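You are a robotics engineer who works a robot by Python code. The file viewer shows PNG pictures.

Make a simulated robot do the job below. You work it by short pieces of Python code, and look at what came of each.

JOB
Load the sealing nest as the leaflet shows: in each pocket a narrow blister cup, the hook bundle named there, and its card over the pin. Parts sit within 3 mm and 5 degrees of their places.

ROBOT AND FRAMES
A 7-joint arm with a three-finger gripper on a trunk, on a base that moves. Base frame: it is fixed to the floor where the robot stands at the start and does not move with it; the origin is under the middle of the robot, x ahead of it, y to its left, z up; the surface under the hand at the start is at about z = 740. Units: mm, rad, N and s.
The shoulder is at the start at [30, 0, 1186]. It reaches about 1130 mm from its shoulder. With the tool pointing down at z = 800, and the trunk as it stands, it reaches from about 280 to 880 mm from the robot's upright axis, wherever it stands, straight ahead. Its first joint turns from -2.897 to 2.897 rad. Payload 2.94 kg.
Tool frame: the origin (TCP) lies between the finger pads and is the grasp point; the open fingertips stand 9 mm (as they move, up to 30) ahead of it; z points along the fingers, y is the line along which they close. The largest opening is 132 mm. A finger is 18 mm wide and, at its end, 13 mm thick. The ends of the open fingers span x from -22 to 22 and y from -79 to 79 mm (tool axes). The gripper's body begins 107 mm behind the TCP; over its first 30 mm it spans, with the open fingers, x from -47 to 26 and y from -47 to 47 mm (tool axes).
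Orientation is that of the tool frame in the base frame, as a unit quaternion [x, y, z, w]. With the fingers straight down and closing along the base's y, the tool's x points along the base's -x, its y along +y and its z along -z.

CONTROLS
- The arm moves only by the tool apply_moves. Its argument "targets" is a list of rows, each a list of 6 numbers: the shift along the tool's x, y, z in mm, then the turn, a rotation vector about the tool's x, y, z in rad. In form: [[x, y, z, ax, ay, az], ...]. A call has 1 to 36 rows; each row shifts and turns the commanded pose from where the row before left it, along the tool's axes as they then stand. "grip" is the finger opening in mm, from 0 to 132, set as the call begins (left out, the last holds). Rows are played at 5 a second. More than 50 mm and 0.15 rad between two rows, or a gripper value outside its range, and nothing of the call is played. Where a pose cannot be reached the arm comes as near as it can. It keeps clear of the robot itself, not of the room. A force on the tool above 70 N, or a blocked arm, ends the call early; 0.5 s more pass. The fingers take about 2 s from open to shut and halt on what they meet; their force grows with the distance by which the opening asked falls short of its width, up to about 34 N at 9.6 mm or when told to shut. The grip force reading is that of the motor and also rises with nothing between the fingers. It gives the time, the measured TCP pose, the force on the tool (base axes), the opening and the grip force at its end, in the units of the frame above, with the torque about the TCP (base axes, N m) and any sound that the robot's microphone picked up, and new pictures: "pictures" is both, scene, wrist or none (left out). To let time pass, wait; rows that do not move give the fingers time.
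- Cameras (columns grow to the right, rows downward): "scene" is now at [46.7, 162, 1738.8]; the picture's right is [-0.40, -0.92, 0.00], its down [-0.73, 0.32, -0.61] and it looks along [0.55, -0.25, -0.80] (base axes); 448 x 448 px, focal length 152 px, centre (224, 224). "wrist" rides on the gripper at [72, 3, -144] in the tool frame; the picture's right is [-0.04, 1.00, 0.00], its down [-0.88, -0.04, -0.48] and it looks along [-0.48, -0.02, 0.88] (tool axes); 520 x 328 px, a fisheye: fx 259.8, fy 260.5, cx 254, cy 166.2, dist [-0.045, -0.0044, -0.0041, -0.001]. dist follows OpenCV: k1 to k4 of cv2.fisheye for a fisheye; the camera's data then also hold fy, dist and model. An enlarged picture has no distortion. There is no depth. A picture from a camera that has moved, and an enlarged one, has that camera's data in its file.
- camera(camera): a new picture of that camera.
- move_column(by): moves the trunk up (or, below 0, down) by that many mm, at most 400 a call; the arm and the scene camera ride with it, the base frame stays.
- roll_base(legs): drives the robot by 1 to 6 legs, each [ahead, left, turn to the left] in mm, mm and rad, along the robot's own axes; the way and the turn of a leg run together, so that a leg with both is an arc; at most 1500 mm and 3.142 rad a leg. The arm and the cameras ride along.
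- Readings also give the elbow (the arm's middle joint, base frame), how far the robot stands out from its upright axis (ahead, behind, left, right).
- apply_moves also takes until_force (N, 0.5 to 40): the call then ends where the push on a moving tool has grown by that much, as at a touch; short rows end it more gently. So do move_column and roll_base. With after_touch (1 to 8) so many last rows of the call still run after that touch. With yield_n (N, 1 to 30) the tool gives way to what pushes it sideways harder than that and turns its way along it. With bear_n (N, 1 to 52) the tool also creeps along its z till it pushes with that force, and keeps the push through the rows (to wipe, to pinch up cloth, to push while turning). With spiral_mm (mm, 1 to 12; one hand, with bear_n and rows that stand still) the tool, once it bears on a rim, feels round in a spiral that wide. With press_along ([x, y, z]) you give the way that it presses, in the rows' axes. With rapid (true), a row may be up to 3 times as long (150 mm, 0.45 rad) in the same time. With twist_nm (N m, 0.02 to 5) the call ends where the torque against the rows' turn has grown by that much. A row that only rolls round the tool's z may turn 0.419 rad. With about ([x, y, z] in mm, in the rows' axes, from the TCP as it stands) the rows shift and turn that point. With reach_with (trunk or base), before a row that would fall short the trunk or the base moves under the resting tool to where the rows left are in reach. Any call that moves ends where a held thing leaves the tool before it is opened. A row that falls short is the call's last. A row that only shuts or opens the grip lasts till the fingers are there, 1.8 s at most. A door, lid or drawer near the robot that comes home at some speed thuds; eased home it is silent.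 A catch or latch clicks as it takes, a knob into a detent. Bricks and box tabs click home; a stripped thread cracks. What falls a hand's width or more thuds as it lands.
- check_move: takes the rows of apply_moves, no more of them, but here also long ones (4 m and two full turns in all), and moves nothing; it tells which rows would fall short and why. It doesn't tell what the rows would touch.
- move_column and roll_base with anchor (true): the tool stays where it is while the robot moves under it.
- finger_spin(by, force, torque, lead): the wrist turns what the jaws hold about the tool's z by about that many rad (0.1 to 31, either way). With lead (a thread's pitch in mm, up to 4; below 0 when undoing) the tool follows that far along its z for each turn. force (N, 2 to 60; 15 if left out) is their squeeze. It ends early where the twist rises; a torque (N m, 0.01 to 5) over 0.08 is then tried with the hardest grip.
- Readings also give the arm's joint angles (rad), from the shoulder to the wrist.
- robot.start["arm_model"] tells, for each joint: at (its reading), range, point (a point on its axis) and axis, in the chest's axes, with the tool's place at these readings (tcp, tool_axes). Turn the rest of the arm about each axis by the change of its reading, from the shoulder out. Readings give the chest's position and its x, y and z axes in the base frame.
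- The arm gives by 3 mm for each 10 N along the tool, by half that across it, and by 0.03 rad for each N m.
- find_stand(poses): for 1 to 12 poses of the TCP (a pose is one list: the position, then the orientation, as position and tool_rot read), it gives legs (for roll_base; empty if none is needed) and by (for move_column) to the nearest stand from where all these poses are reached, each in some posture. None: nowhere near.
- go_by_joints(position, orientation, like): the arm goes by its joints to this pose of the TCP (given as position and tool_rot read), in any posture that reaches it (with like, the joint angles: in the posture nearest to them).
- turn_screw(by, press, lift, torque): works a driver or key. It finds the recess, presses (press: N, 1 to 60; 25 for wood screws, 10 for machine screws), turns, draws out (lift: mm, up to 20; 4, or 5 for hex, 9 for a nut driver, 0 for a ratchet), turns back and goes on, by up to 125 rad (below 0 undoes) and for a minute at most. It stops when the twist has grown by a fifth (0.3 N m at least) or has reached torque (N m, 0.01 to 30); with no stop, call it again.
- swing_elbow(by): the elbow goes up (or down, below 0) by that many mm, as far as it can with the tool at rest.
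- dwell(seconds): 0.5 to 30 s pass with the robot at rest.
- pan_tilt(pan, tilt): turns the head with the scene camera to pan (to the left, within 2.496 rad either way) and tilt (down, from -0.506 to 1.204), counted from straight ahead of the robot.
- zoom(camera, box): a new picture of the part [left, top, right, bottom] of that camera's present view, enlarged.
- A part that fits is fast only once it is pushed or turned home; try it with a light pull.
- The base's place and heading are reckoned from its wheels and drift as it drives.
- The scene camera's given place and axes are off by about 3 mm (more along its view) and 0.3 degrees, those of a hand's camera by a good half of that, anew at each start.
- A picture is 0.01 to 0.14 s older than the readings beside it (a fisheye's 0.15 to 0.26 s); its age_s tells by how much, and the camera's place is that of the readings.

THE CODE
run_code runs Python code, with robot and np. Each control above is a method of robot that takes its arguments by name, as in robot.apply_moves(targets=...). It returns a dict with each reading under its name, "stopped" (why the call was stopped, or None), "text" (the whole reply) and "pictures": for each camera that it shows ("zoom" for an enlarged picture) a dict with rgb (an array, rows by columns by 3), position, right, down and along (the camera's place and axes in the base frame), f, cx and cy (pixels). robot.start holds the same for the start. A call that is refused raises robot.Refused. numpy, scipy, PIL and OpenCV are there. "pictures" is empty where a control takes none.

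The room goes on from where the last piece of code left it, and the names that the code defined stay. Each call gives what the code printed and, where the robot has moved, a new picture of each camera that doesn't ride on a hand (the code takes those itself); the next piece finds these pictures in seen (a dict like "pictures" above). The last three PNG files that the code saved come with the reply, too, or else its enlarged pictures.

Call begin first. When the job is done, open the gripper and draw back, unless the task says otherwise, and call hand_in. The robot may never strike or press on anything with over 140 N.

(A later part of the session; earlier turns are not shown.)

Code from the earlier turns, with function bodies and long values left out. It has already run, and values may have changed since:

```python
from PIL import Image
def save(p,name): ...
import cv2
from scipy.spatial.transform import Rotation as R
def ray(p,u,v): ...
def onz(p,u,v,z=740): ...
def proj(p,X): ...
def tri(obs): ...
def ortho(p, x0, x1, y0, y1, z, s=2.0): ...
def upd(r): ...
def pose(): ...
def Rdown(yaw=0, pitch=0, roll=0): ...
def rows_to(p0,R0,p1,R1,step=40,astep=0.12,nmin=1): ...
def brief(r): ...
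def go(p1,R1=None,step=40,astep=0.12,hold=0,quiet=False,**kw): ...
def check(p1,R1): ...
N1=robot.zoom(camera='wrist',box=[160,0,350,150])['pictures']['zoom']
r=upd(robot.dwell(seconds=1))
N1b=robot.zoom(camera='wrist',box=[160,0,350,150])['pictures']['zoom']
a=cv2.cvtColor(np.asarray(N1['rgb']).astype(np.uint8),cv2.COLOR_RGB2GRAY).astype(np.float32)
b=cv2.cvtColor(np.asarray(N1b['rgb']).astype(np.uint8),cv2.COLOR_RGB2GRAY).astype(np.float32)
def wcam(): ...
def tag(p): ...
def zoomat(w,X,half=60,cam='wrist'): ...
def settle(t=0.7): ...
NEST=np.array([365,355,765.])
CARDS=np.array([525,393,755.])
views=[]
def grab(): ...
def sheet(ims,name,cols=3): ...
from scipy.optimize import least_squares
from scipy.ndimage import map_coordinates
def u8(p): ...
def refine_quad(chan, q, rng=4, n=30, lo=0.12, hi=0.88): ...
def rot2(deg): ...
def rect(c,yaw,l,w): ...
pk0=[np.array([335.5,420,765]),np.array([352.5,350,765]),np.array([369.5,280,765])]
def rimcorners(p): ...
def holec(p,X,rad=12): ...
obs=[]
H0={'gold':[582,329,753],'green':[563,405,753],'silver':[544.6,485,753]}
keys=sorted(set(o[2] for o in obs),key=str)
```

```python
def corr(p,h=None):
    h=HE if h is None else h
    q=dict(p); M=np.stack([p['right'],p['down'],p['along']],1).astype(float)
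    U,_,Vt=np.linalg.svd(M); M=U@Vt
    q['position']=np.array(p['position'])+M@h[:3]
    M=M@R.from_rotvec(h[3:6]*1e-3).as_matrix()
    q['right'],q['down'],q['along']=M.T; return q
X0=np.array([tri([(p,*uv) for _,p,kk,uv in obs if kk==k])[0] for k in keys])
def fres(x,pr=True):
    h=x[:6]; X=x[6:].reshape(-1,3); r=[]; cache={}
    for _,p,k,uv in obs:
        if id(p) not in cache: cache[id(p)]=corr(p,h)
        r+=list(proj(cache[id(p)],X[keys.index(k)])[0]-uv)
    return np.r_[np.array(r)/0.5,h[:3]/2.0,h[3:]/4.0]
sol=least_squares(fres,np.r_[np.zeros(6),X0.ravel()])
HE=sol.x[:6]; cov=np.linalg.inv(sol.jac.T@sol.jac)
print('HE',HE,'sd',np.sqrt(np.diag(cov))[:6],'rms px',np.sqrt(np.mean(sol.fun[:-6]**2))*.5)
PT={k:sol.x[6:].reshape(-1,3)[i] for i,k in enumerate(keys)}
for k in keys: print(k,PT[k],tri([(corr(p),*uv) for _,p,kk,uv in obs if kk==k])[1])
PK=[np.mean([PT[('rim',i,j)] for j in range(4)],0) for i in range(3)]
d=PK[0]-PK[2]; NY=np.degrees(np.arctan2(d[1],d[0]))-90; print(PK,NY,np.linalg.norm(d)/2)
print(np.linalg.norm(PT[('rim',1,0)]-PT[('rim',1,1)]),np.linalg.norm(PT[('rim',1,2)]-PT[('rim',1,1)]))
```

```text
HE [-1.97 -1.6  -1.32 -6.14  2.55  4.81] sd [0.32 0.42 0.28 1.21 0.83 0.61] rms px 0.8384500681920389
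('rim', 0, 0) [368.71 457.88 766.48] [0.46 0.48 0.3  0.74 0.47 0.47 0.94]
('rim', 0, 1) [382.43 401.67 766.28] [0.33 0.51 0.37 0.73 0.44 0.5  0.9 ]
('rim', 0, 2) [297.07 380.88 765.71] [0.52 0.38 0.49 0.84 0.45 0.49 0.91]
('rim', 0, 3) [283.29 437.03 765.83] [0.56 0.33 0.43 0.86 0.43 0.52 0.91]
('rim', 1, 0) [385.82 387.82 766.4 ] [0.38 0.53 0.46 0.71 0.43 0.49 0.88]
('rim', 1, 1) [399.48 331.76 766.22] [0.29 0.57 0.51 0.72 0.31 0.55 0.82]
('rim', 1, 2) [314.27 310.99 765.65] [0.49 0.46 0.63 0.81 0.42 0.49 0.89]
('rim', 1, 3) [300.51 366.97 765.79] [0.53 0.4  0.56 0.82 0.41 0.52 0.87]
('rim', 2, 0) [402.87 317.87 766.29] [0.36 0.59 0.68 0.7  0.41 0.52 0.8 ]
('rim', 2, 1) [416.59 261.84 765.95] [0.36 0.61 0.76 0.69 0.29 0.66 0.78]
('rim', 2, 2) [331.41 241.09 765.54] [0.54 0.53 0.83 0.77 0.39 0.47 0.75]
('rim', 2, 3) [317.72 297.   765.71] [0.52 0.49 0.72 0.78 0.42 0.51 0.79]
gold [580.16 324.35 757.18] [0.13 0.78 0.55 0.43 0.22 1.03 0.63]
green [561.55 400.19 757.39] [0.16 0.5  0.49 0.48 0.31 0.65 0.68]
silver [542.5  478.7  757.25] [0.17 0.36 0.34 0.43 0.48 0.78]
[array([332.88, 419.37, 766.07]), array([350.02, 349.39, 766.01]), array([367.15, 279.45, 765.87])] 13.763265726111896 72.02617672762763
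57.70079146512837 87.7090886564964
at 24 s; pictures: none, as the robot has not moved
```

```python
nv=len(views)
def fres2(x,sp=0.3,sa=1.0):
    h=x[:6]; dv=x[6:6+6*nv].reshape(-1,6); X=x[6+6*nv:].reshape(-1,3); r=[]; cache={}
    for vi,p,k,uv in obs:
        if id(p) not in cache: cache[id(p)]=corr(p,h+dv[vi])
        r+=list(proj(cache[id(p)],X[keys.index(k)])[0]-uv)
    zr=X[:12,2]
    return np.r_[np.array(r)/0.25,h[:3]/1.5,h[3:]/3.0,(dv/np.array([sp]*3+[sa]*3)).ravel(),(zr-zr.mean())/0.1]
sol=least_squares(fres2,np.r_[np.zeros(6+6*nv),X0.ravel()])
HE=sol.x[:6]; cov=np.linalg.inv(sol.jac.T@sol.jac); sd=np.sqrt(np.diag(cov))
print('HE',HE,'sd',sd[:6],'rms px',np.sqrt(np.mean(sol.fun[:2*len(obs)]**2))*.25)
DV=sol.x[6:6+6*nv].reshape(-1,6); print(DV)
PT={k:sol.x[6+6*nv:].reshape(-1,3)[i] for i,k in enumerate(keys)}
for k in keys: print(k,PT[k])
print(sd[-3:])
PK=[np.mean([PT[('rim',i,j)] for j in range(4)],0) for i in range(3)]
d=PK[0]-PK[2]; NY=np.degrees(np.arctan2(d[1],d[0]))-90; print(PK,NY,np.linalg.norm(d)/2)
for v in views:
    p=v['w']; print(p['Rt'].inv().apply(p['position']-p['tcp']),p['Rt'].inv().apply(p['along'])*100,p['Rt'].inv().apply(p['right'])*100)
```

```text
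HE [-1.15 -0.39 -0.57 -2.15  0.38  3.6 ] sd [0.44 0.62 1.04 1.16 1.01 1.78] rms px 0.08566254985491817
[[ 0.03  0.05  0.66 -0.86  0.19  0.17]
 [ 0.1   0.2   0.08 -0.48  0.3  -0.96]
 [-0.43  0.09 -0.93 -0.07 -0.23 -0.19]
 [-0.04  0.28  0.32 -1.   -0.64  0.37]
 [-0.03 -0.22  0.04  0.92  0.46 -0.23]
 [-0.1  -0.26  0.12  0.77 -0.5   0.19]
 [ 0.42 -0.15 -0.31  0.48  0.46  1.05]]
('rim', 0, 0) [368.8  457.82 766.53]
('rim', 0, 1) [382.52 401.7  766.5 ]
('rim', 0, 2) [297.37 380.9  766.5 ]
('rim', 0, 3) [283.61 436.9  766.52]
('rim', 1, 0) [385.9  387.88 766.52]
('rim', 1, 1) [399.56 331.9  766.5 ]
('rim', 1, 2) [314.52 311.16 766.49]
('rim', 1, 3) [300.78 367.01 766.52]
('rim', 2, 0) [402.95 318.02 766.51]
('rim', 2, 1) [416.65 262.1  766.47]
('rim', 2, 2) [331.64 241.38 766.48]
('rim', 2, 3) [317.96 297.18 766.51]
gold [580.24 324.47 756.46]
green [561.6  400.28 756.52]
silver [542.59 478.78 756.3 ]
[0.63 0.62 1.  ]
[array([333.08, 419.33, 766.51]), array([350.19, 349.49, 766.51]), array([367.3 , 279.67, 766.49])] 13.769987607788607 71.89436385497335
[  73.98    2.51 -144.28] [-47.44  -2.21  88.01] [-4.32 99.91  0.18]
[  74.69    1.34 -143.58] [-47.48  -2.1   87.99] [-4.47 99.89 -0.02]
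[  73.56    2.4  -141.55] [-47.5   -2.    87.98] [-4.17 99.91  0.02]
[  73.76    2.87 -141.84] [-47.36  -2.13  88.05] [-4.28 99.91  0.12]
[  74.86    4.37 -141.94] [-47.86  -2.21  87.77] [-4.39 99.91  0.13]
[  72.26    2.81 -143.56] [-47.47  -2.15  87.98] [-4.26 99.91  0.15]
[  71.97    2.74 -142.39] [-47.62  -2.2   87.91] [-4.22 99.91  0.21]
at 24 s; pictures: none, as the robot has not moved
```

```python
go([480,380,1130],Rdown(14))
check([430,-110,1130],Rdown(14))
r=go([430,-110,1130],Rdown(14)); settle()
w=tag(wcam()); save(w,'a.png'); L0=w
```

```text
pos [480.2, 380.5, 1129.3] ypr [14.25 -0.01 -0.11] F [0.0, -0.4, 0.0] w 131.9 gf 0.0 stop None t 26.2
   > joints allow a turn about the tool's z of: [2.443, -3.316]
every row is in reach
pos [428.4, -110.9, 1131.7] ypr [14.14  0.24  0.09] F [0.0, 0.0, -0.1] w 131.9 gf 0.0 stop None t 29.4
   > joints allow a turn about the tool's z of: [3.491, -2.443]
at 30 s; pictures: scene, a.png
```

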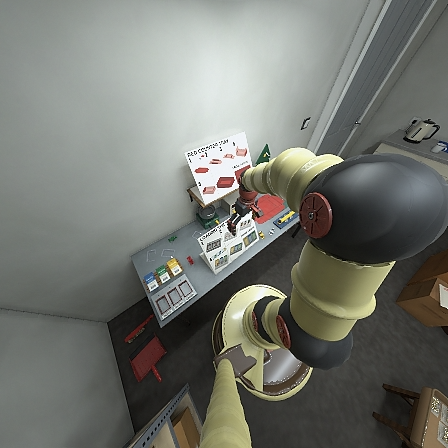

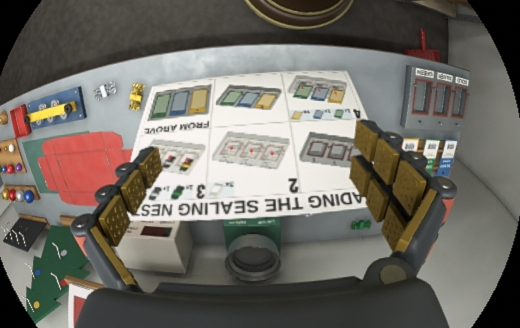

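```python
def zr(box,name):
    p=tag(robot.zoom(camera='wrist',box=box)['pictures']['zoom']); Image.fromarray(u8(p)[::-1,::-1]).save(name); return p
zr([135,65,225,150],'a.png'); zr([275,60,365,135],'b.png'); zr([130,125,240,215],'c.png')
```

```text
at 30 s; pictures: a.png, b.png, c.png
```

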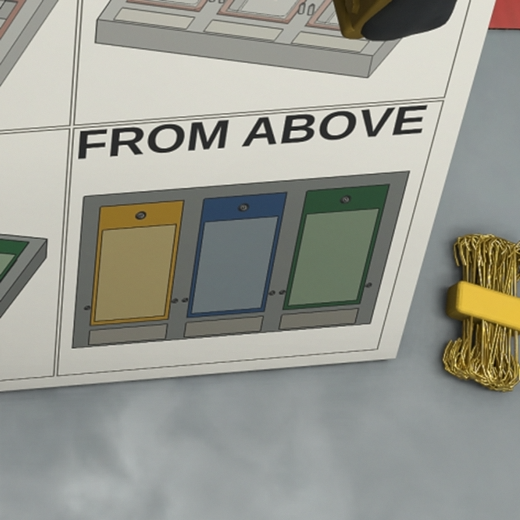

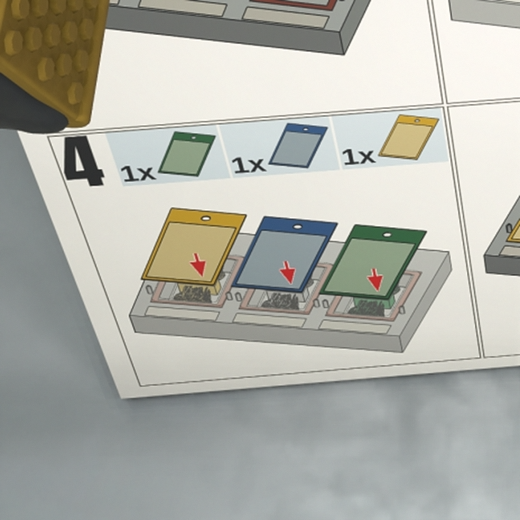

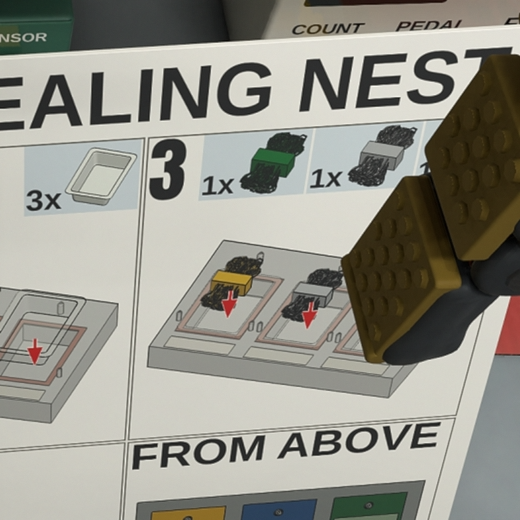

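```python
zr([205,115,300,200],'a.png'); zr([205,60,295,135],'b.png'); B0=zr([80,60,160,130],'c.png')
```

```text
at 30 s; pictures: a.png, b.png, c.png
```

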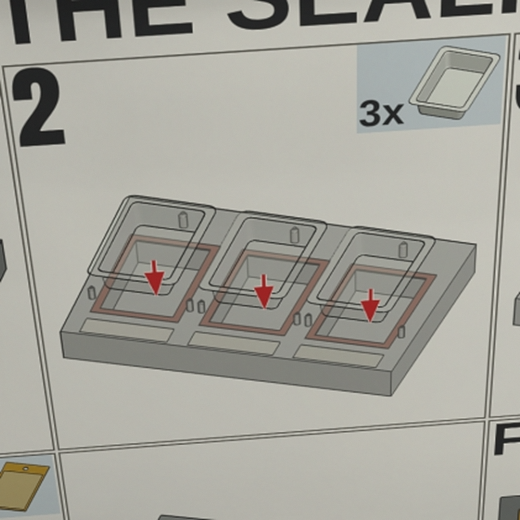

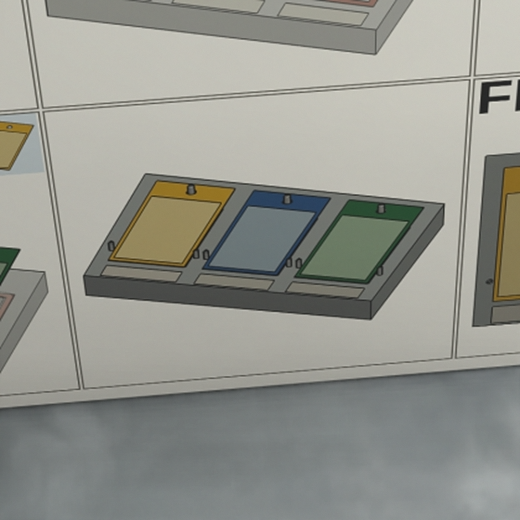

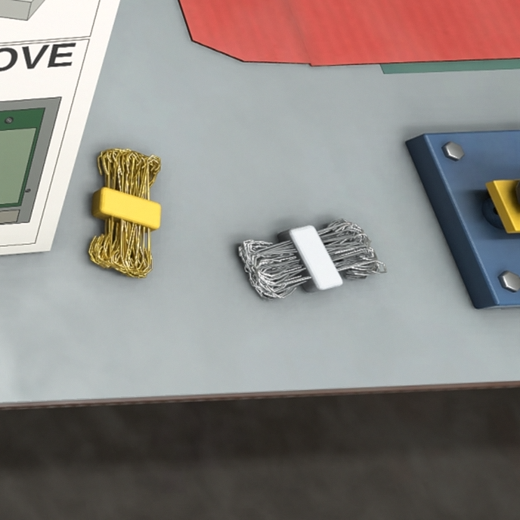

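```python
r=go([520,-420,1130],Rdown(14)); settle()
L1=tag(wcam()); save(L1,'a.png')
B1=zoomat(L1,[505,-400,750],90); save(B1,'b.png')
r=go([500,-480,1000],Rdown(14)); settle()
L2=tag(wcam()); save(L2,'c.png')
B2=zoomat(L2,[505,-400,750],90)
```

```text
pos [518.0, -421.9, 1127.6] ypr [13.78 -0.    0.  ] F [-1.0, 0.2, -0.6] w 131.9 gf 0.1 stop None t 33.0
   > joints allow a turn about the tool's z of: [3.84, -1.92]
pos [500.6, -478.2, 1002.7] ypr [13.78 -0.    0.  ] F [0.4, 0.1, -0.5] w 131.9 gf 0.0 stop None t 35.1
   > joints allow a turn about the tool's z of: [4.014, -1.92]
at 36 s; pictures: scene, a.png, b.png, c.png
```

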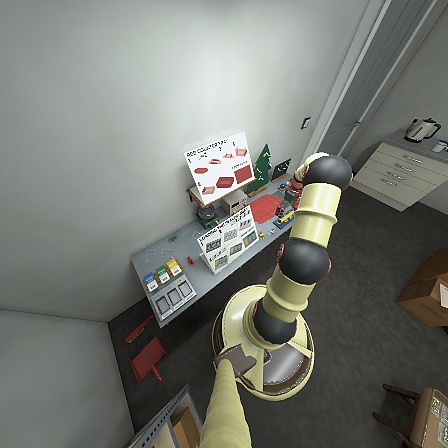

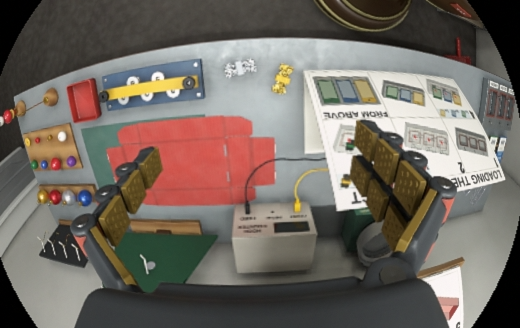

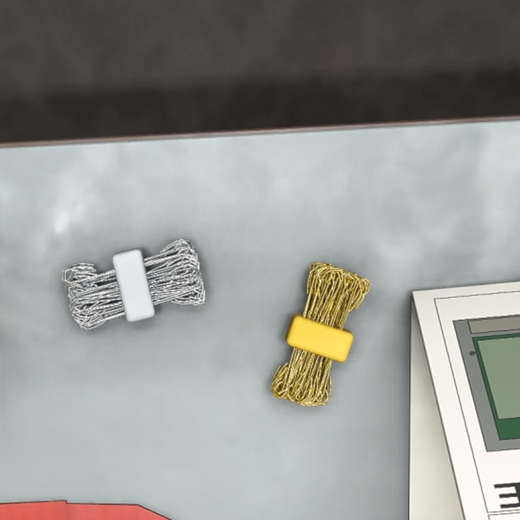

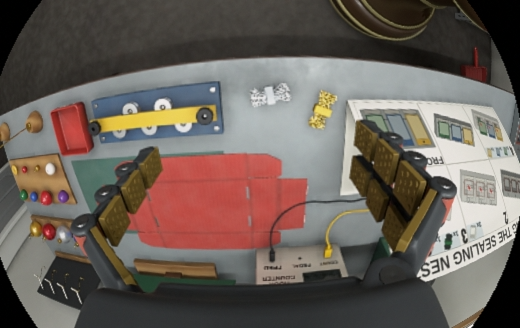

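```python
def T(*o): return tri([(corr(p),u,v) for p,u,v in o])
print('leaf bottom right',T((L1,303.5,70),(L2,347,100),(L0,148.5,83)))
print('leaf top right',T((L1,336,211),(L2,410,281)))
print('leaf back right',T((L1,306,153),(L2,341,194)))
print('leaf top left',T((L1,506,176),(L0,404,194)))
save(B2,'b.png'); Image.fromarray(u8(B0)).save('a.png')
```

```text
leaf bottom right (array([ 485.72, -329.44,  755.92]), array([3.39, 3.56, 6.54]))
leaf top right (array([ 619.86, -286.09, 1011.76]), array([10.57, 10.57]))
leaf back right (array([ 672.78, -269.96,  740.36]), array([0.04, 0.04]))
leaf top left (array([511.6 , 143.27, 988.98]), array([3.12, 3.12]))
at 36 s; pictures: b.png, a.png
```

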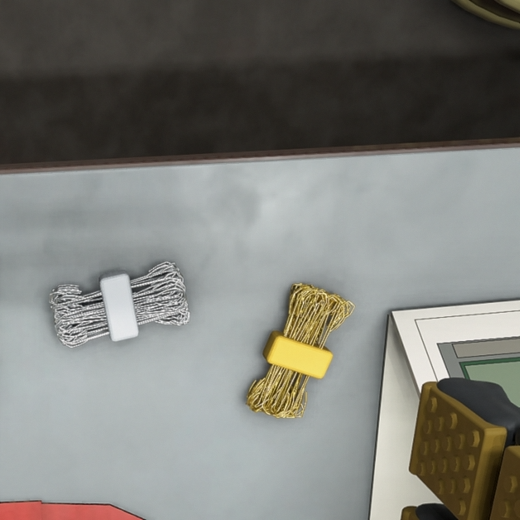

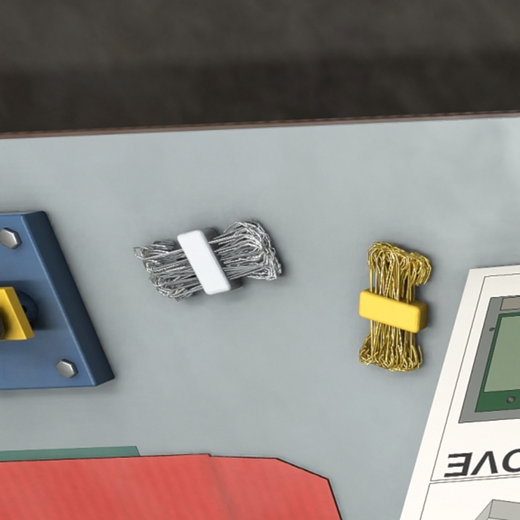

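```python
print('gold',T((B0,389.5,312),(B1,320,339),(B2,302,356)))
print('silver',T((B0,203.5,262),(B1,133,285),(B2,119,307)))
print('leaf corner',T((B0,470,269),(B1,413,291),(B2,391,311)))
print('table edge',onz(corr(B2),0,171),onz(corr(B2),519,143))
for p in (L0,L1,L2): print([onz(corr(p),*uv) for uv in {id(L0):[(148.5,83)],id(L1):[(303.5,70)],id(L2):[(347,100)]}[id(p)]])
def grid(im,x0,x1,y0,y1,s,d=10):
    im=im.copy(); ov=im.copy()
    for x in range(int(np.ceil(x0/d))*d,int(x1)+1,d):
        v=int(round((x1-x)*s-.5)); cv2.line(ov,(0,v),(im.shape[1],v),(0,255,255),1); 
    for y in range(int(np.ceil(y0/d))*d,int(y1)+1,d):
        u=int(round((y1-y)*s-.5)); cv2.line(ov,(u,0),(u,im.shape[0]),(0,255,255),1)
    im=cv2.addWeighted(im,.8,ov,.2,0)
    for x in range(int(np.ceil(x0/d))*d,int(x1)+1,d):
        if (x//d)%2==0: cv2.putText(im,str(x),(2,int((x1-x)*s)),0,.4,(255,0,0),1)
    for y in range(int(np.ceil(y0/d))*d,int(y1)+1,d):
        if (y//d)%2==0: cv2.putText(im,str(y),(int((y1-y)*s),10),0,.4,(255,0,0),1)
    return im
def top(p,x0,x1,y0,y1,z,s=4,d=10): return grid(ortho(corr(p),x0,x1,y0,y1,z,s),x0,x1,y0,y1,s,d)
Image.fromarray(top(B1,440,570,-500,-300,755)).save('a.png')
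```

```text
gold (array([ 517.6 , -362.29,  751.85]), array([0.85, 0.96, 0.76]))
silver (array([ 511.54, -452.16,  750.61]), array([1.02, 0.44, 0.77]))
leaf corner (array([ 490.14, -324.88,  744.34]), array([1.01, 0.24, 0.77]))
table edge [ 466.65 -515.27  740.  ] [ 412.34 -295.06  740.  ]
[array([ 482.98, -336.66,  740.  ])]
[array([ 489.88, -324.1 ,  740.  ])]
[array([ 491.78, -322.93,  740.  ])]
at 36 s; pictures: a.png
```

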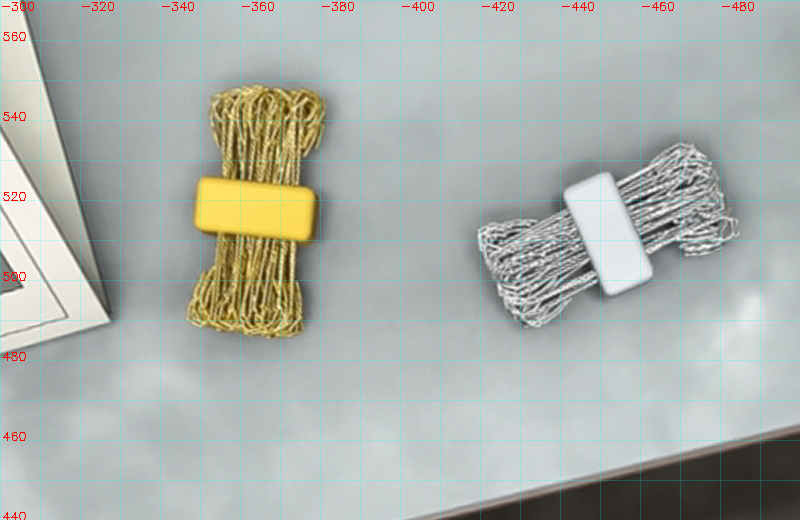

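```python
go([500,-480,1140],Rdown(14))
go([560,280,1140],Rdown(14))
r=go([690,230,1040],Rdown(14,-15)); settle()
K1=tag(wcam()); save(K1,'a.png')
K1c=zoomat(K1,[707,87,750],70); save(K1c,'b.png')
K1g=zoomat(K1,[720,310,750],110); save(K1g,'c.png')
```

```text
pos [498.0, -479.5, 1142.4] ypr [14.36  0.11 -0.01] F [0.0, -0.1, -0.4] w 131.9 gf 0.1 stop None t 37.7
   > joints allow a turn about the tool's z of: [4.014, -1.92]
pos [564.6, 280.6, 1137.4] ypr [13.67 -0.23  0.03] F [0.4, 0.9, -0.1] w 131.9 gf 0.1 stop None t 42.9
   > joints allow a turn about the tool's z of: [2.618, -3.142]
pos [690.4, 230.5, 1040.2] ypr [ 14.14 -14.94  -0.  ] F [-0.4, 1.3, 0.8] w 131.9 gf 0.0 stop None t 44.4
   > joints allow a turn about the tool's z of: [2.793, -2.967]
at 45 s; pictures: scene, a.png, b.png, c.png
```

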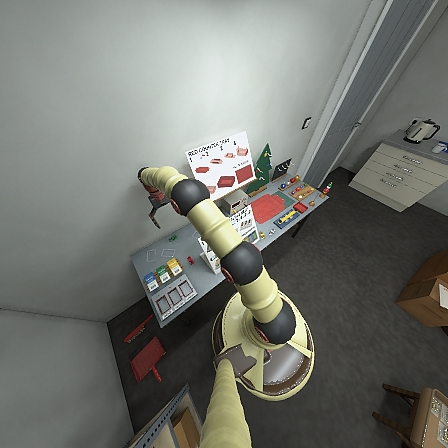

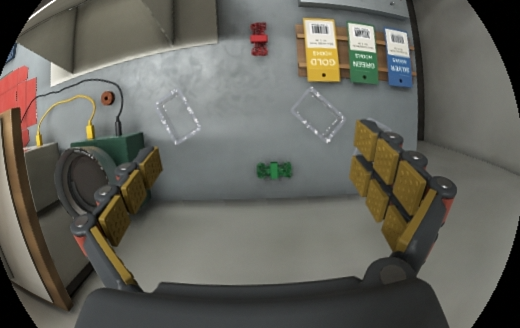

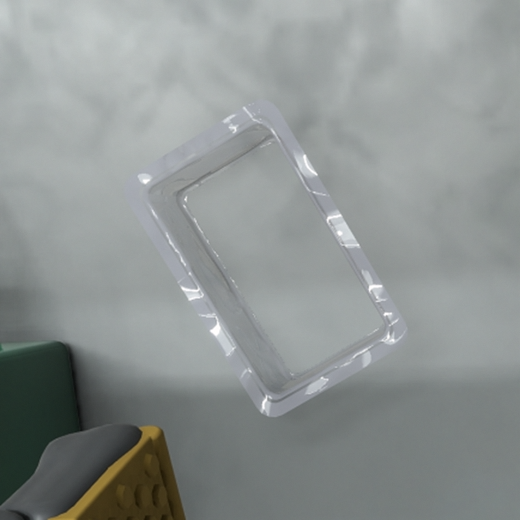

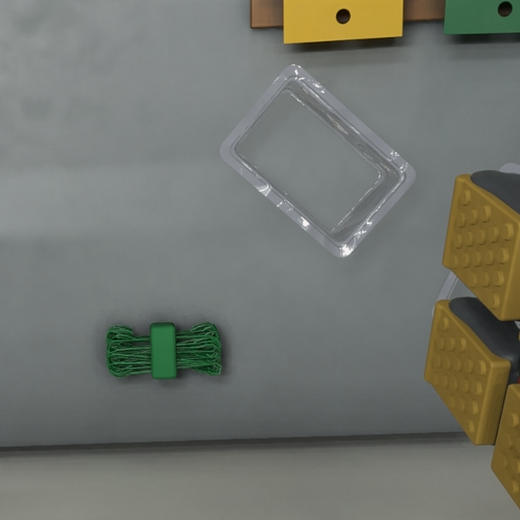

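```python
r=go([690,380,900],Rdown(14,-15)); settle()
K2=tag(wcam()); K2a=zoomat(K2,[681,448,757],60); K2b=zoomat(K2,[653,335,757],60); K2g=zoomat(K2,[765,277,750],50)
r=go([640,250,900],Rdown(14,0)); settle()
K3=tag(wcam()); K3c=zoomat(K3,[703,87,757],60); K3b=zoomat(K3,[653,335,757],60); K3g=zoomat(K3,[765,277,750],50)
sheet([K2a,K2b,K2g],'a.png'); sheet([K3c,K3b,K3g],'b.png'); save(K3,'c.png')
```

```text
pos [691.0, 379.7, 901.2] ypr [ 13.9  -14.94  -0.03] F [-0.1, 0.4, -0.2] w 131.9 gf 0.1 stop None t 46.8
   > joints allow a turn about the tool's z of: [2.618, -3.142]
pos [639.5, 249.3, 902.4] ypr [14.14  0.24  0.09] F [0.3, -0.2, -0.4] w 131.9 gf 0.0 stop None t 49.5
   > joints allow a turn about the tool's z of: [2.793, -3.142]
at 50 s; pictures: scene, a.png, b.png, c.png
```

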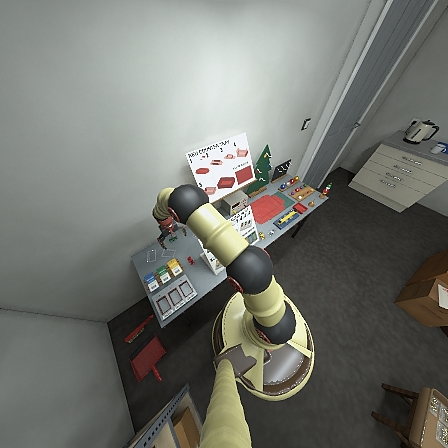

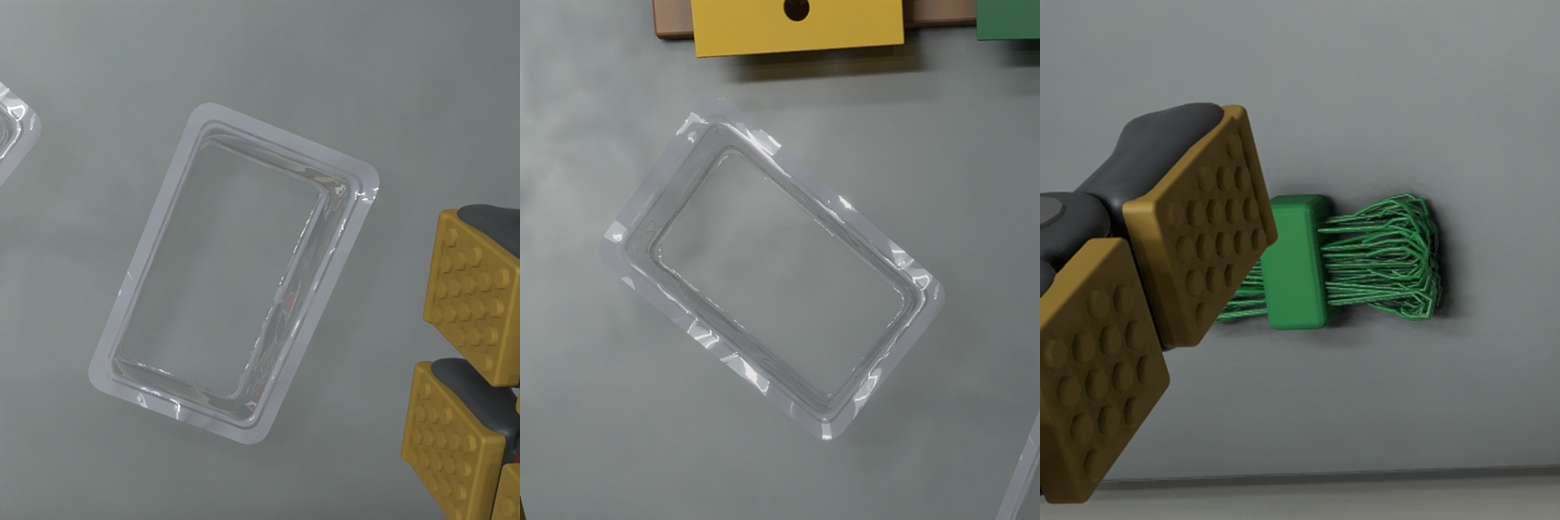

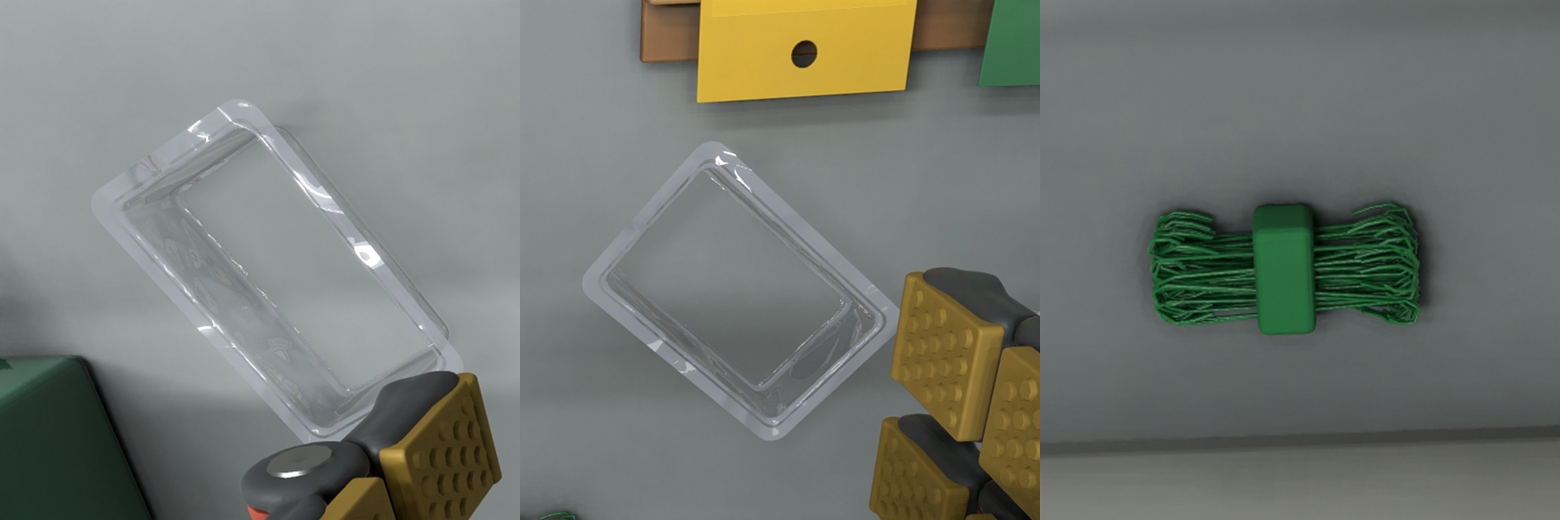

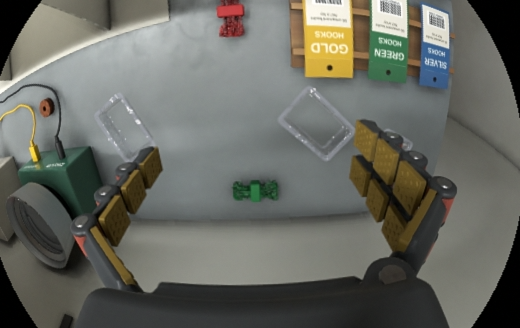

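```python
def chan_cup(p):
    im=cv2.GaussianBlur(u8(p).astype(np.float32),(0,0),0.8); return (im[...,2]-im[...,1])*3+ (im.mean(2))*0.5
def edgepts(p,ch,Q,rng,n=24,lo=.15,hi=.85,sides=range(4),ming=0):
    q=proj(p,Q); c=q.mean(0); out=[]
    for i in sides:
        for s in np.linspace(lo,hi,n):
            m=proj(p,Q[i]+(Q[(i+1)%4]-Q[i])*s)[0]; t=q[(i+1)%4]-q[i]; t/=np.linalg.norm(t); nn=np.array([t[1],-t[0]])
            if nn@(m-c)<0: nn=-nn
            ds=np.arange(-rng,rng+.01,.25); P=m+ds[:,None]*nn
            if P.min()<2 or P[:,0].max()>ch.shape[1]-3 or P[:,1].max()>ch.shape[0]-3: continue
            v=sum(map_coordinates(ch,[P[:,1]+o*t[1],P[:,0]+o*t[0]],order=3,prefilter=False) for o in(-1.5,0,1.5))/3
            g=-np.gradient(v)*4; k=np.argmax(g)
            if g[k]<=ming or k==0 or k==len(ds)-1: continue
            ww=np.clip(g-0.5*g[k],0,None); ww[np.abs(ds-ds[k])>2.5]=0
            out.append((i,m+nn*(ww@ds)/ww.sum()))
    return out
def fitrect(ps,x0,chf,free=(0,1,2,3,4,5),rngs=(9,5,3),**kw):
    # x: cx,cy,z,yaw,L,W
    x=np.array(x0,float); ps=[corr(p) for p in ps]; chs=[chf(p) for p in ps]; free=list(free)
    for rng in rngs:
        E=[edgepts(p,ch,rect(x[:3],*x[3:]),rng,**kw) for p,ch in zip(ps,chs)]
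        def f(y):
            xx=x.copy(); xx[free]=y; Q=rect(xx[:3],*xx[3:]); r=[]
            for p,e in zip(ps,E):
                q=proj(p,Q)
                for i,uv in e:
                    t=q[(i+1)%4]-q[i]; d=uv-q[i]; r.append((t[0]*d[1]-t[1]*d[0])/np.linalg.norm(t))
            return np.array(r)
        s=least_squares(f,x[free],loss='cauchy',f_scale=0.7); x[free]=s.x
    print('fit',x,'n',len(s.fun),'med px',np.round(np.median(np.abs(s.fun)),2)); return x
def overlay(p,polys,col=(255,0,255)):
    im=u8(p).copy()
    for Q in polys:
        q=proj(corr(p),Q); cv2.polylines(im,[np.round(q*16).astype(np.int32)],True,col,1,cv2.LINE_AA,4)
    return im
def init_rect(p,uvs,z):
    P=np.array([onz(corr(p),u,v,z) for u,v in uvs]); c=P.mean(0)
    a=(P[0]-P[3]+P[1]-P[2])/2; b=(P[0]-P[1]+P[3]-P[2])/2
    if np.linalg.norm(a)<np.linalg.norm(b): a,b=b,a
    yaw=np.degrees(np.arctan2(a[1],a[0])); yaw=(yaw+90)%180-90
    return np.r_[c,yaw,np.linalg.norm(a),np.linalg.norm(b)]
xb=init_rect(K2b,[(190,88),(432,287),(308,447),(73,250)],758); print(xb)
xb=fitrect([K2b,K3b,K1g],xb,chan_cup)
xa=init_rect(K2a,[(200,96),(385,168),(260,451),(83,385)],xb[2]); print(xa)
xa=fitrect([K2a],xa,chan_cup,free=(0,1,3,4,5))
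xc=init_rect(K1c,[(266,92),(412,333),(265,424),(122,178)],xb[2]); print(xc)
xc=fitrect([K1c,K3c],xc,chan_cup)
RX=lambda x:rect(x[:3],*x[3:])
sheet([overlay(K2a,[RX(xa)]),overlay(K2b,[RX(xb)]),overlay(K3b,[RX(xb)])],'a.png')
sheet([overlay(K1c,[RX(xc)]),overlay(K3c,[RX(xc)]),overlay(K1g,[RX(xb)])],'b.png')
print('green band',T((K1g,163,351),(K2g,254,268),(K3g,244,281)))
```

```text
[651.97 329.34 758.    62.1   86.86  57.58]
fit [652.22 329.86 759.81  62.01  87.5   57.64] n 285 med px 0.74
[679.96 442.27 759.81  -8.95  88.22  56.92]
fit [679.92 442.07 759.81  -9.13  87.7   57.83] n 96 med px 0.06
[700.69  88.16 759.81  39.52  86.9   56.44]
fit [701.55  88.1  759.32  40.4   87.55  57.72] n 172 med px 0.16
green band (array([765.55, 276.01, 751.76]), array([1.46, 1.  , 0.49]))
at 50 s; pictures: a.png, b.png
```

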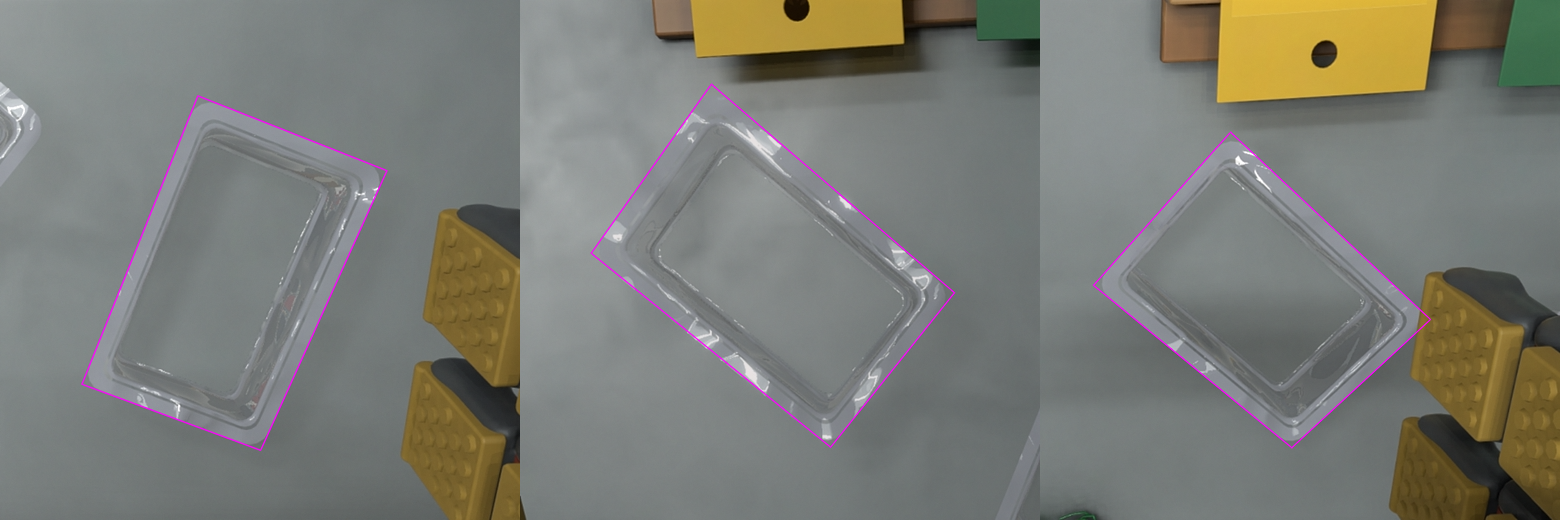

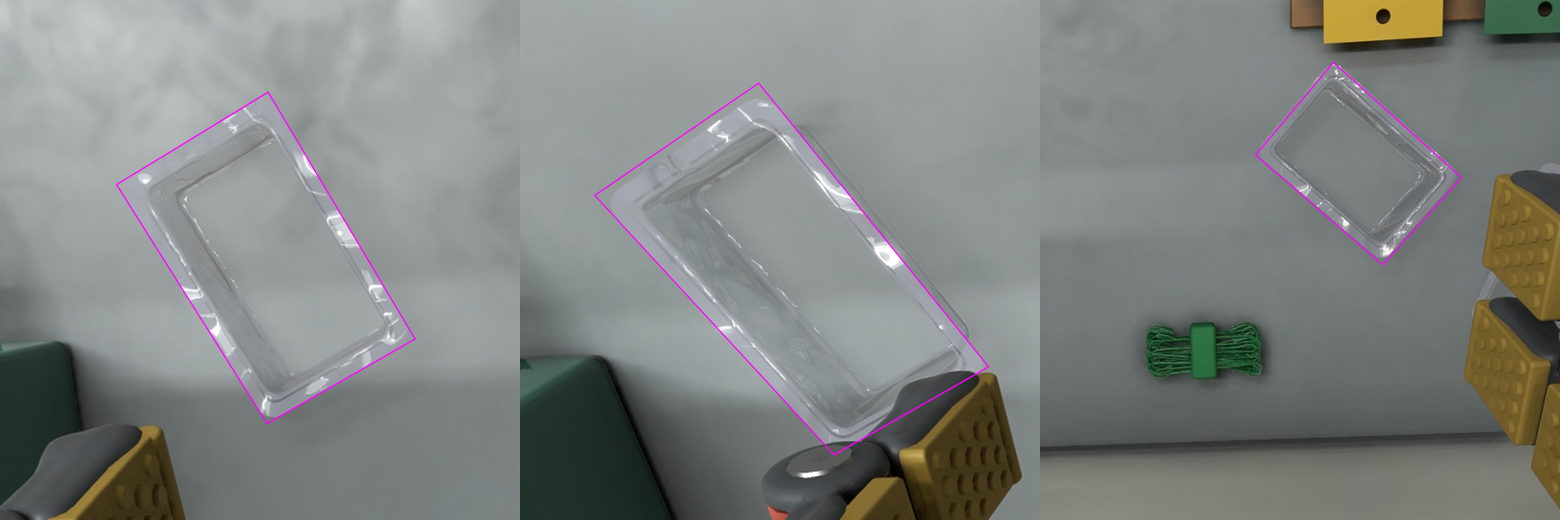

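```python
def camtcp(p):
    # TCP estimate from the camera's given pose
    return np.array(p['position'])-p['Rt'].apply([73,2.7,-143])
r=go([670,205,830],Rdown(14,0),grip=58,hold=6); settle()
G=tag(wcam()); save(G,'a.png'); print(camtcp(G),G['tcp'])
r=go([670,205,785],Rdown(14,0)); 
r=go([670,205,750],Rdown(14,0),step=2,until_force=2); r=settle(); brief(r)
G58=tag(wcam()); save(G58,'b.png'); print(camtcp(G58),G58['tcp'])
G58z=tag(robot.zoom(camera='wrist',box=[160,90,360,250])['pictures']['zoom']); save(G58z,'c.png')
```

```text
pos [670.0, 205.2, 826.5] ypr [14.01 -0.14 -0.21] F [-0.5, -0.2, -1.0] w 57.7 gf 0.0 stop None t 52.8
   > mean force: [0.13, -0.17, -0.26]
   > joints allow a turn about the tool's z of: [2.793, -2.967]
[669.87 205.85 828.13] [670.  205.2 826.6]
pos [670.4, 206.2, 787.5] ypr [14.02  0.03  0.23] F [-0.1, -1.0, -0.1] w 57.7 gf 0.1 stop None t 54.3
   > joints allow a turn about the tool's z of: [2.793, -2.967]
pos [670.7, 205.0, 768.4] ypr [14.02  0.03  0.23] F [0.5, -0.8, 0.0] w 57.7 gf 0.0 stop stopped in row 10: the force on the tool changed by as much as was asked; the commanded pose now lies on the row's line, as far along as the tool got t 56.9
   > joints allow a turn about the tool's z of: [2.793, -2.967]
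   > stopped in row 10: the force on the tool changed by as much as was asked; the commanded pose now lies on the row's line, as far along as the tool got
pos [670.3, 204.9, 770.4] ypr [14.02  0.03  0.23] F [0.2, 0.1, -0.1] w 57.7 gf 0.0 stop None t 57.6
   > mean force: [-0.06, 0.18, 0.3]
[670.81 204.04 768.33] [670.3 204.9 770.4]
at 58 s; pictures: scene, a.png, b.png, c.png
```

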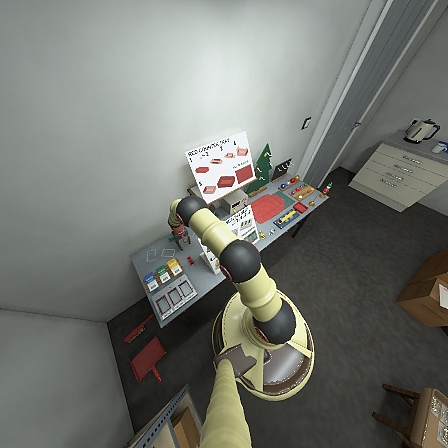

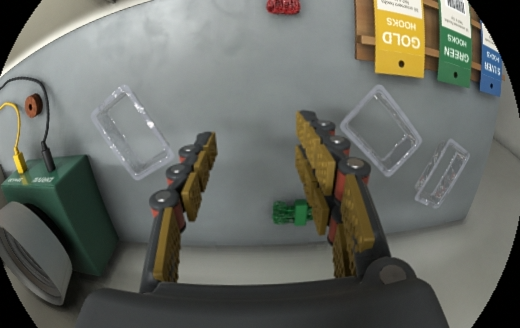

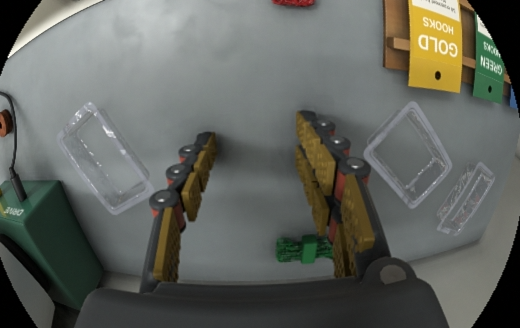

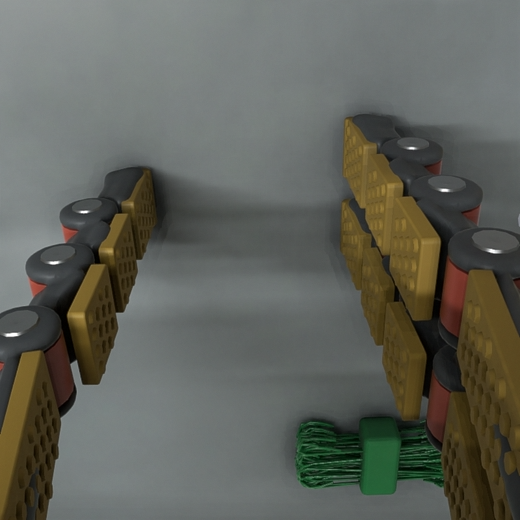

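```python
pz=corr(G58z)
for n,uv in dict(l1=(152,171),l2=(156,222),r1=(345,118),r2=(344,172),r3=(343,201),r4=(343,255)).items():
    X=onz(pz,*uv,740); print(n,G58['Rt'].inv().apply(X-camtcp(G58)))
def rel(d=(0,0,0),yaw=0,step=40,hold=0,quiet=False,**kw):
    p0,R0=pose()
    return go(p0+np.array(d,float),R.from_euler('z',yaw,degrees=True)*R0,step=step,hold=hold,quiet=quiet,**kw)
def ct():
    p=tag(wcam()); c=camtcp(p); print('   camtcp',c,'read',p['tcp']); return c
rel([0,0,8]); settle(); ct()
rel([0,0,-14],step=1,until_force=2.5); r=settle(); brief(r); ct()
rel([0,0,8],hold=0); rel(grip=29,hold=5); settle(); ct()
rel([0,0,-14],step=1,until_force=2.5); r=settle(); brief(r); ct()
G29z=tag(robot.zoom(camera='wrist',box=[160,90,360,250])['pictures']['zoom']); save(G29z,'c.png')
rel([0,0,25]); settle(); ct()
```

```text
l1 [  8.38 -28.3   28.21]
l2 [ -8.6  -29.05  28.22]
r1 [21.8  29.02 28.43]
r2 [ 5.22 29.28 28.44]
r3 [-4.31 29.28 28.44]
r4 [-23.42  29.89  28.46]
pos [670.1, 205.9, 776.6] ypr [14.02  0.16  0.33] F [0.8, 0.4, 0.8] w 57.7 gf 0.0 stop None t 58.2
   > joints allow a turn about the tool's z of: [2.793, -2.967]
   camtcp [670.31 205.54 776.83] read [670.3 206.  776.5]
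pos [670.9, 205.6, 769.6] ypr [14.02  0.03  0.23] F [-0.1, 0.4, 0.3] w 57.7 gf 0.0 stop stopped in row 10: the force on the tool changed by as much as was asked; the commanded pose now lies on the row's line, as far along as the tool got t 61.4
   > joints allow a turn about the tool's z of: [2.793, -2.967]
   > stopped in row 10: the force on the tool changed by as much as was asked; the commanded pose now lies on the row's line, as far along as the tool got
pos [670.8, 205.6, 769.6] ypr [14.02  0.03  0.23] F [0.9, -0.5, 0.5] w 57.7 gf 0.0 stop None t 62.1
   > mean force: [0.25, -0.2, 0.03]
   camtcp [670.11 204.34 769.43] read [670.8 205.6 769.6]
pos [670.9, 204.5, 777.8] ypr [14.02  0.16  0.33] F [0.4, -0.5, -0.3] w 57.7 gf 0.0 stop None t 62.8
   > joints allow a turn about the tool's z of: [2.793, -2.967]
pos [671.2, 204.8, 777.8] ypr [14.02  0.03  0.23] F [-0.6, -0.3, -0.5] w 28.4 gf 0.1 stop None t 64.7
   > mean force: [0.08, -0.09, 0.07]
   > joints allow a turn about the tool's z of: [2.793, -2.967]
   camtcp [670.51 206.24 777.53] read [671.2 204.8 777.8]
pos [670.2, 205.1, 769.8] ypr [14.02  0.03  0.23] F [0.3, -1.4, 0.7] w 28.4 gf 0.0 stop stopped in row 10: the force on the tool changed by as much as was asked; the commanded pose now lies on the row's line, as far along as the tool got t 67.9
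   > joints allow a turn about the tool's z of: [2.793, -2.967]
   > stopped in row 10: the force on the tool changed by as much as was asked; the commanded pose now lies on the row's line, as far along as the tool got
pos [670.7, 205.0, 769.9] ypr [14.02  0.03  0.23] F [0.1, 0.3, -0.4] w 28.4 gf 0.0 stop None t 68.6
   > mean force: [-0.01, 0.16, 0.33]
   camtcp [671.21 204.94 768.93] read [670.7 205.  769.9]
pos [671.9, 205.4, 793.8] ypr [14.02  0.03  0.23] F [0.8, 0.2, -0.1] w 28.4 gf 0.2 stop None t 69.4
   > joints allow a turn about the tool's z of: [2.793, -2.967]
   camtcp [671.21 205.04 794.73] read [671.6 205.3 794.3]
at 70 s; pictures: scene, c.png
```

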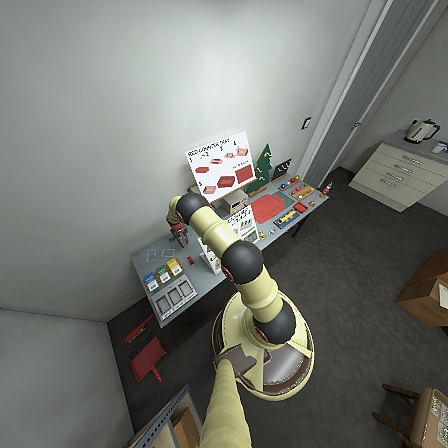

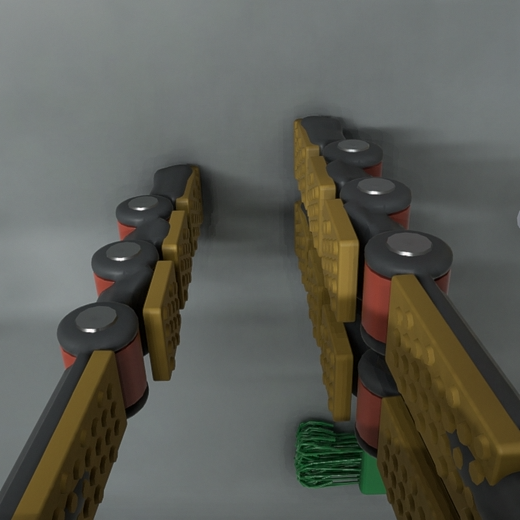

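```python
NV=[]
for vi,v in enumerate(views):
    NV.append({k:corr(v[k],HE+DV[vi]) for k in('nest','cards')})
NC=PK[1].copy(); RN=rot2(NY)
def n2w(a,b,z): return np.r_[(NC+RN@np.array([a,b,0]))[:2],z]
def w2n(X): d=RN.T@(np.array(X)-NC); return np.r_[d[:2],X[2]]
def orthoN(p,a0,a1,b0,b1,z,s,c=None,yaw=None):
    c=NC if c is None else c; Rm=RN if yaw is None else rot2(yaw)
    xs=a1-(np.arange(int((a1-a0)*s))+.5)/s; ys=b1-(np.arange(int((b1-b0)*s))+.5)/s
    XX,YY=np.meshgrid(xs,ys,indexing='ij')
    P=np.stack([XX.ravel(),YY.ravel(),np.zeros(XX.size)],1)@Rm.T+[c[0],c[1],z]
    uv=proj(p,P).reshape(XX.shape+(2,)).astype(np.float32)
    return grid(cv2.remap(u8(p),uv[...,0],uv[...,1],cv2.INTER_CUBIC),a0,a1,b0,b1,s)
Image.fromarray(orthoN(NV[6]['nest'],-55,90,-115,115,766,5)).save('a.png')
Image.fromarray(orthoN(NV[0]['nest'],-55,90,-115,115,766,5)).save('b.png')
def chan_sat(p):
    im=u8(p).astype(np.float32); return im.max(2)-im.min(2)
Image.fromarray(orthoN(NV[6]['cards'],95,245,-140,130,756.4,4)).save('c.png')
```

```text
at 70 s; pictures: a.png, b.png, c.png
```

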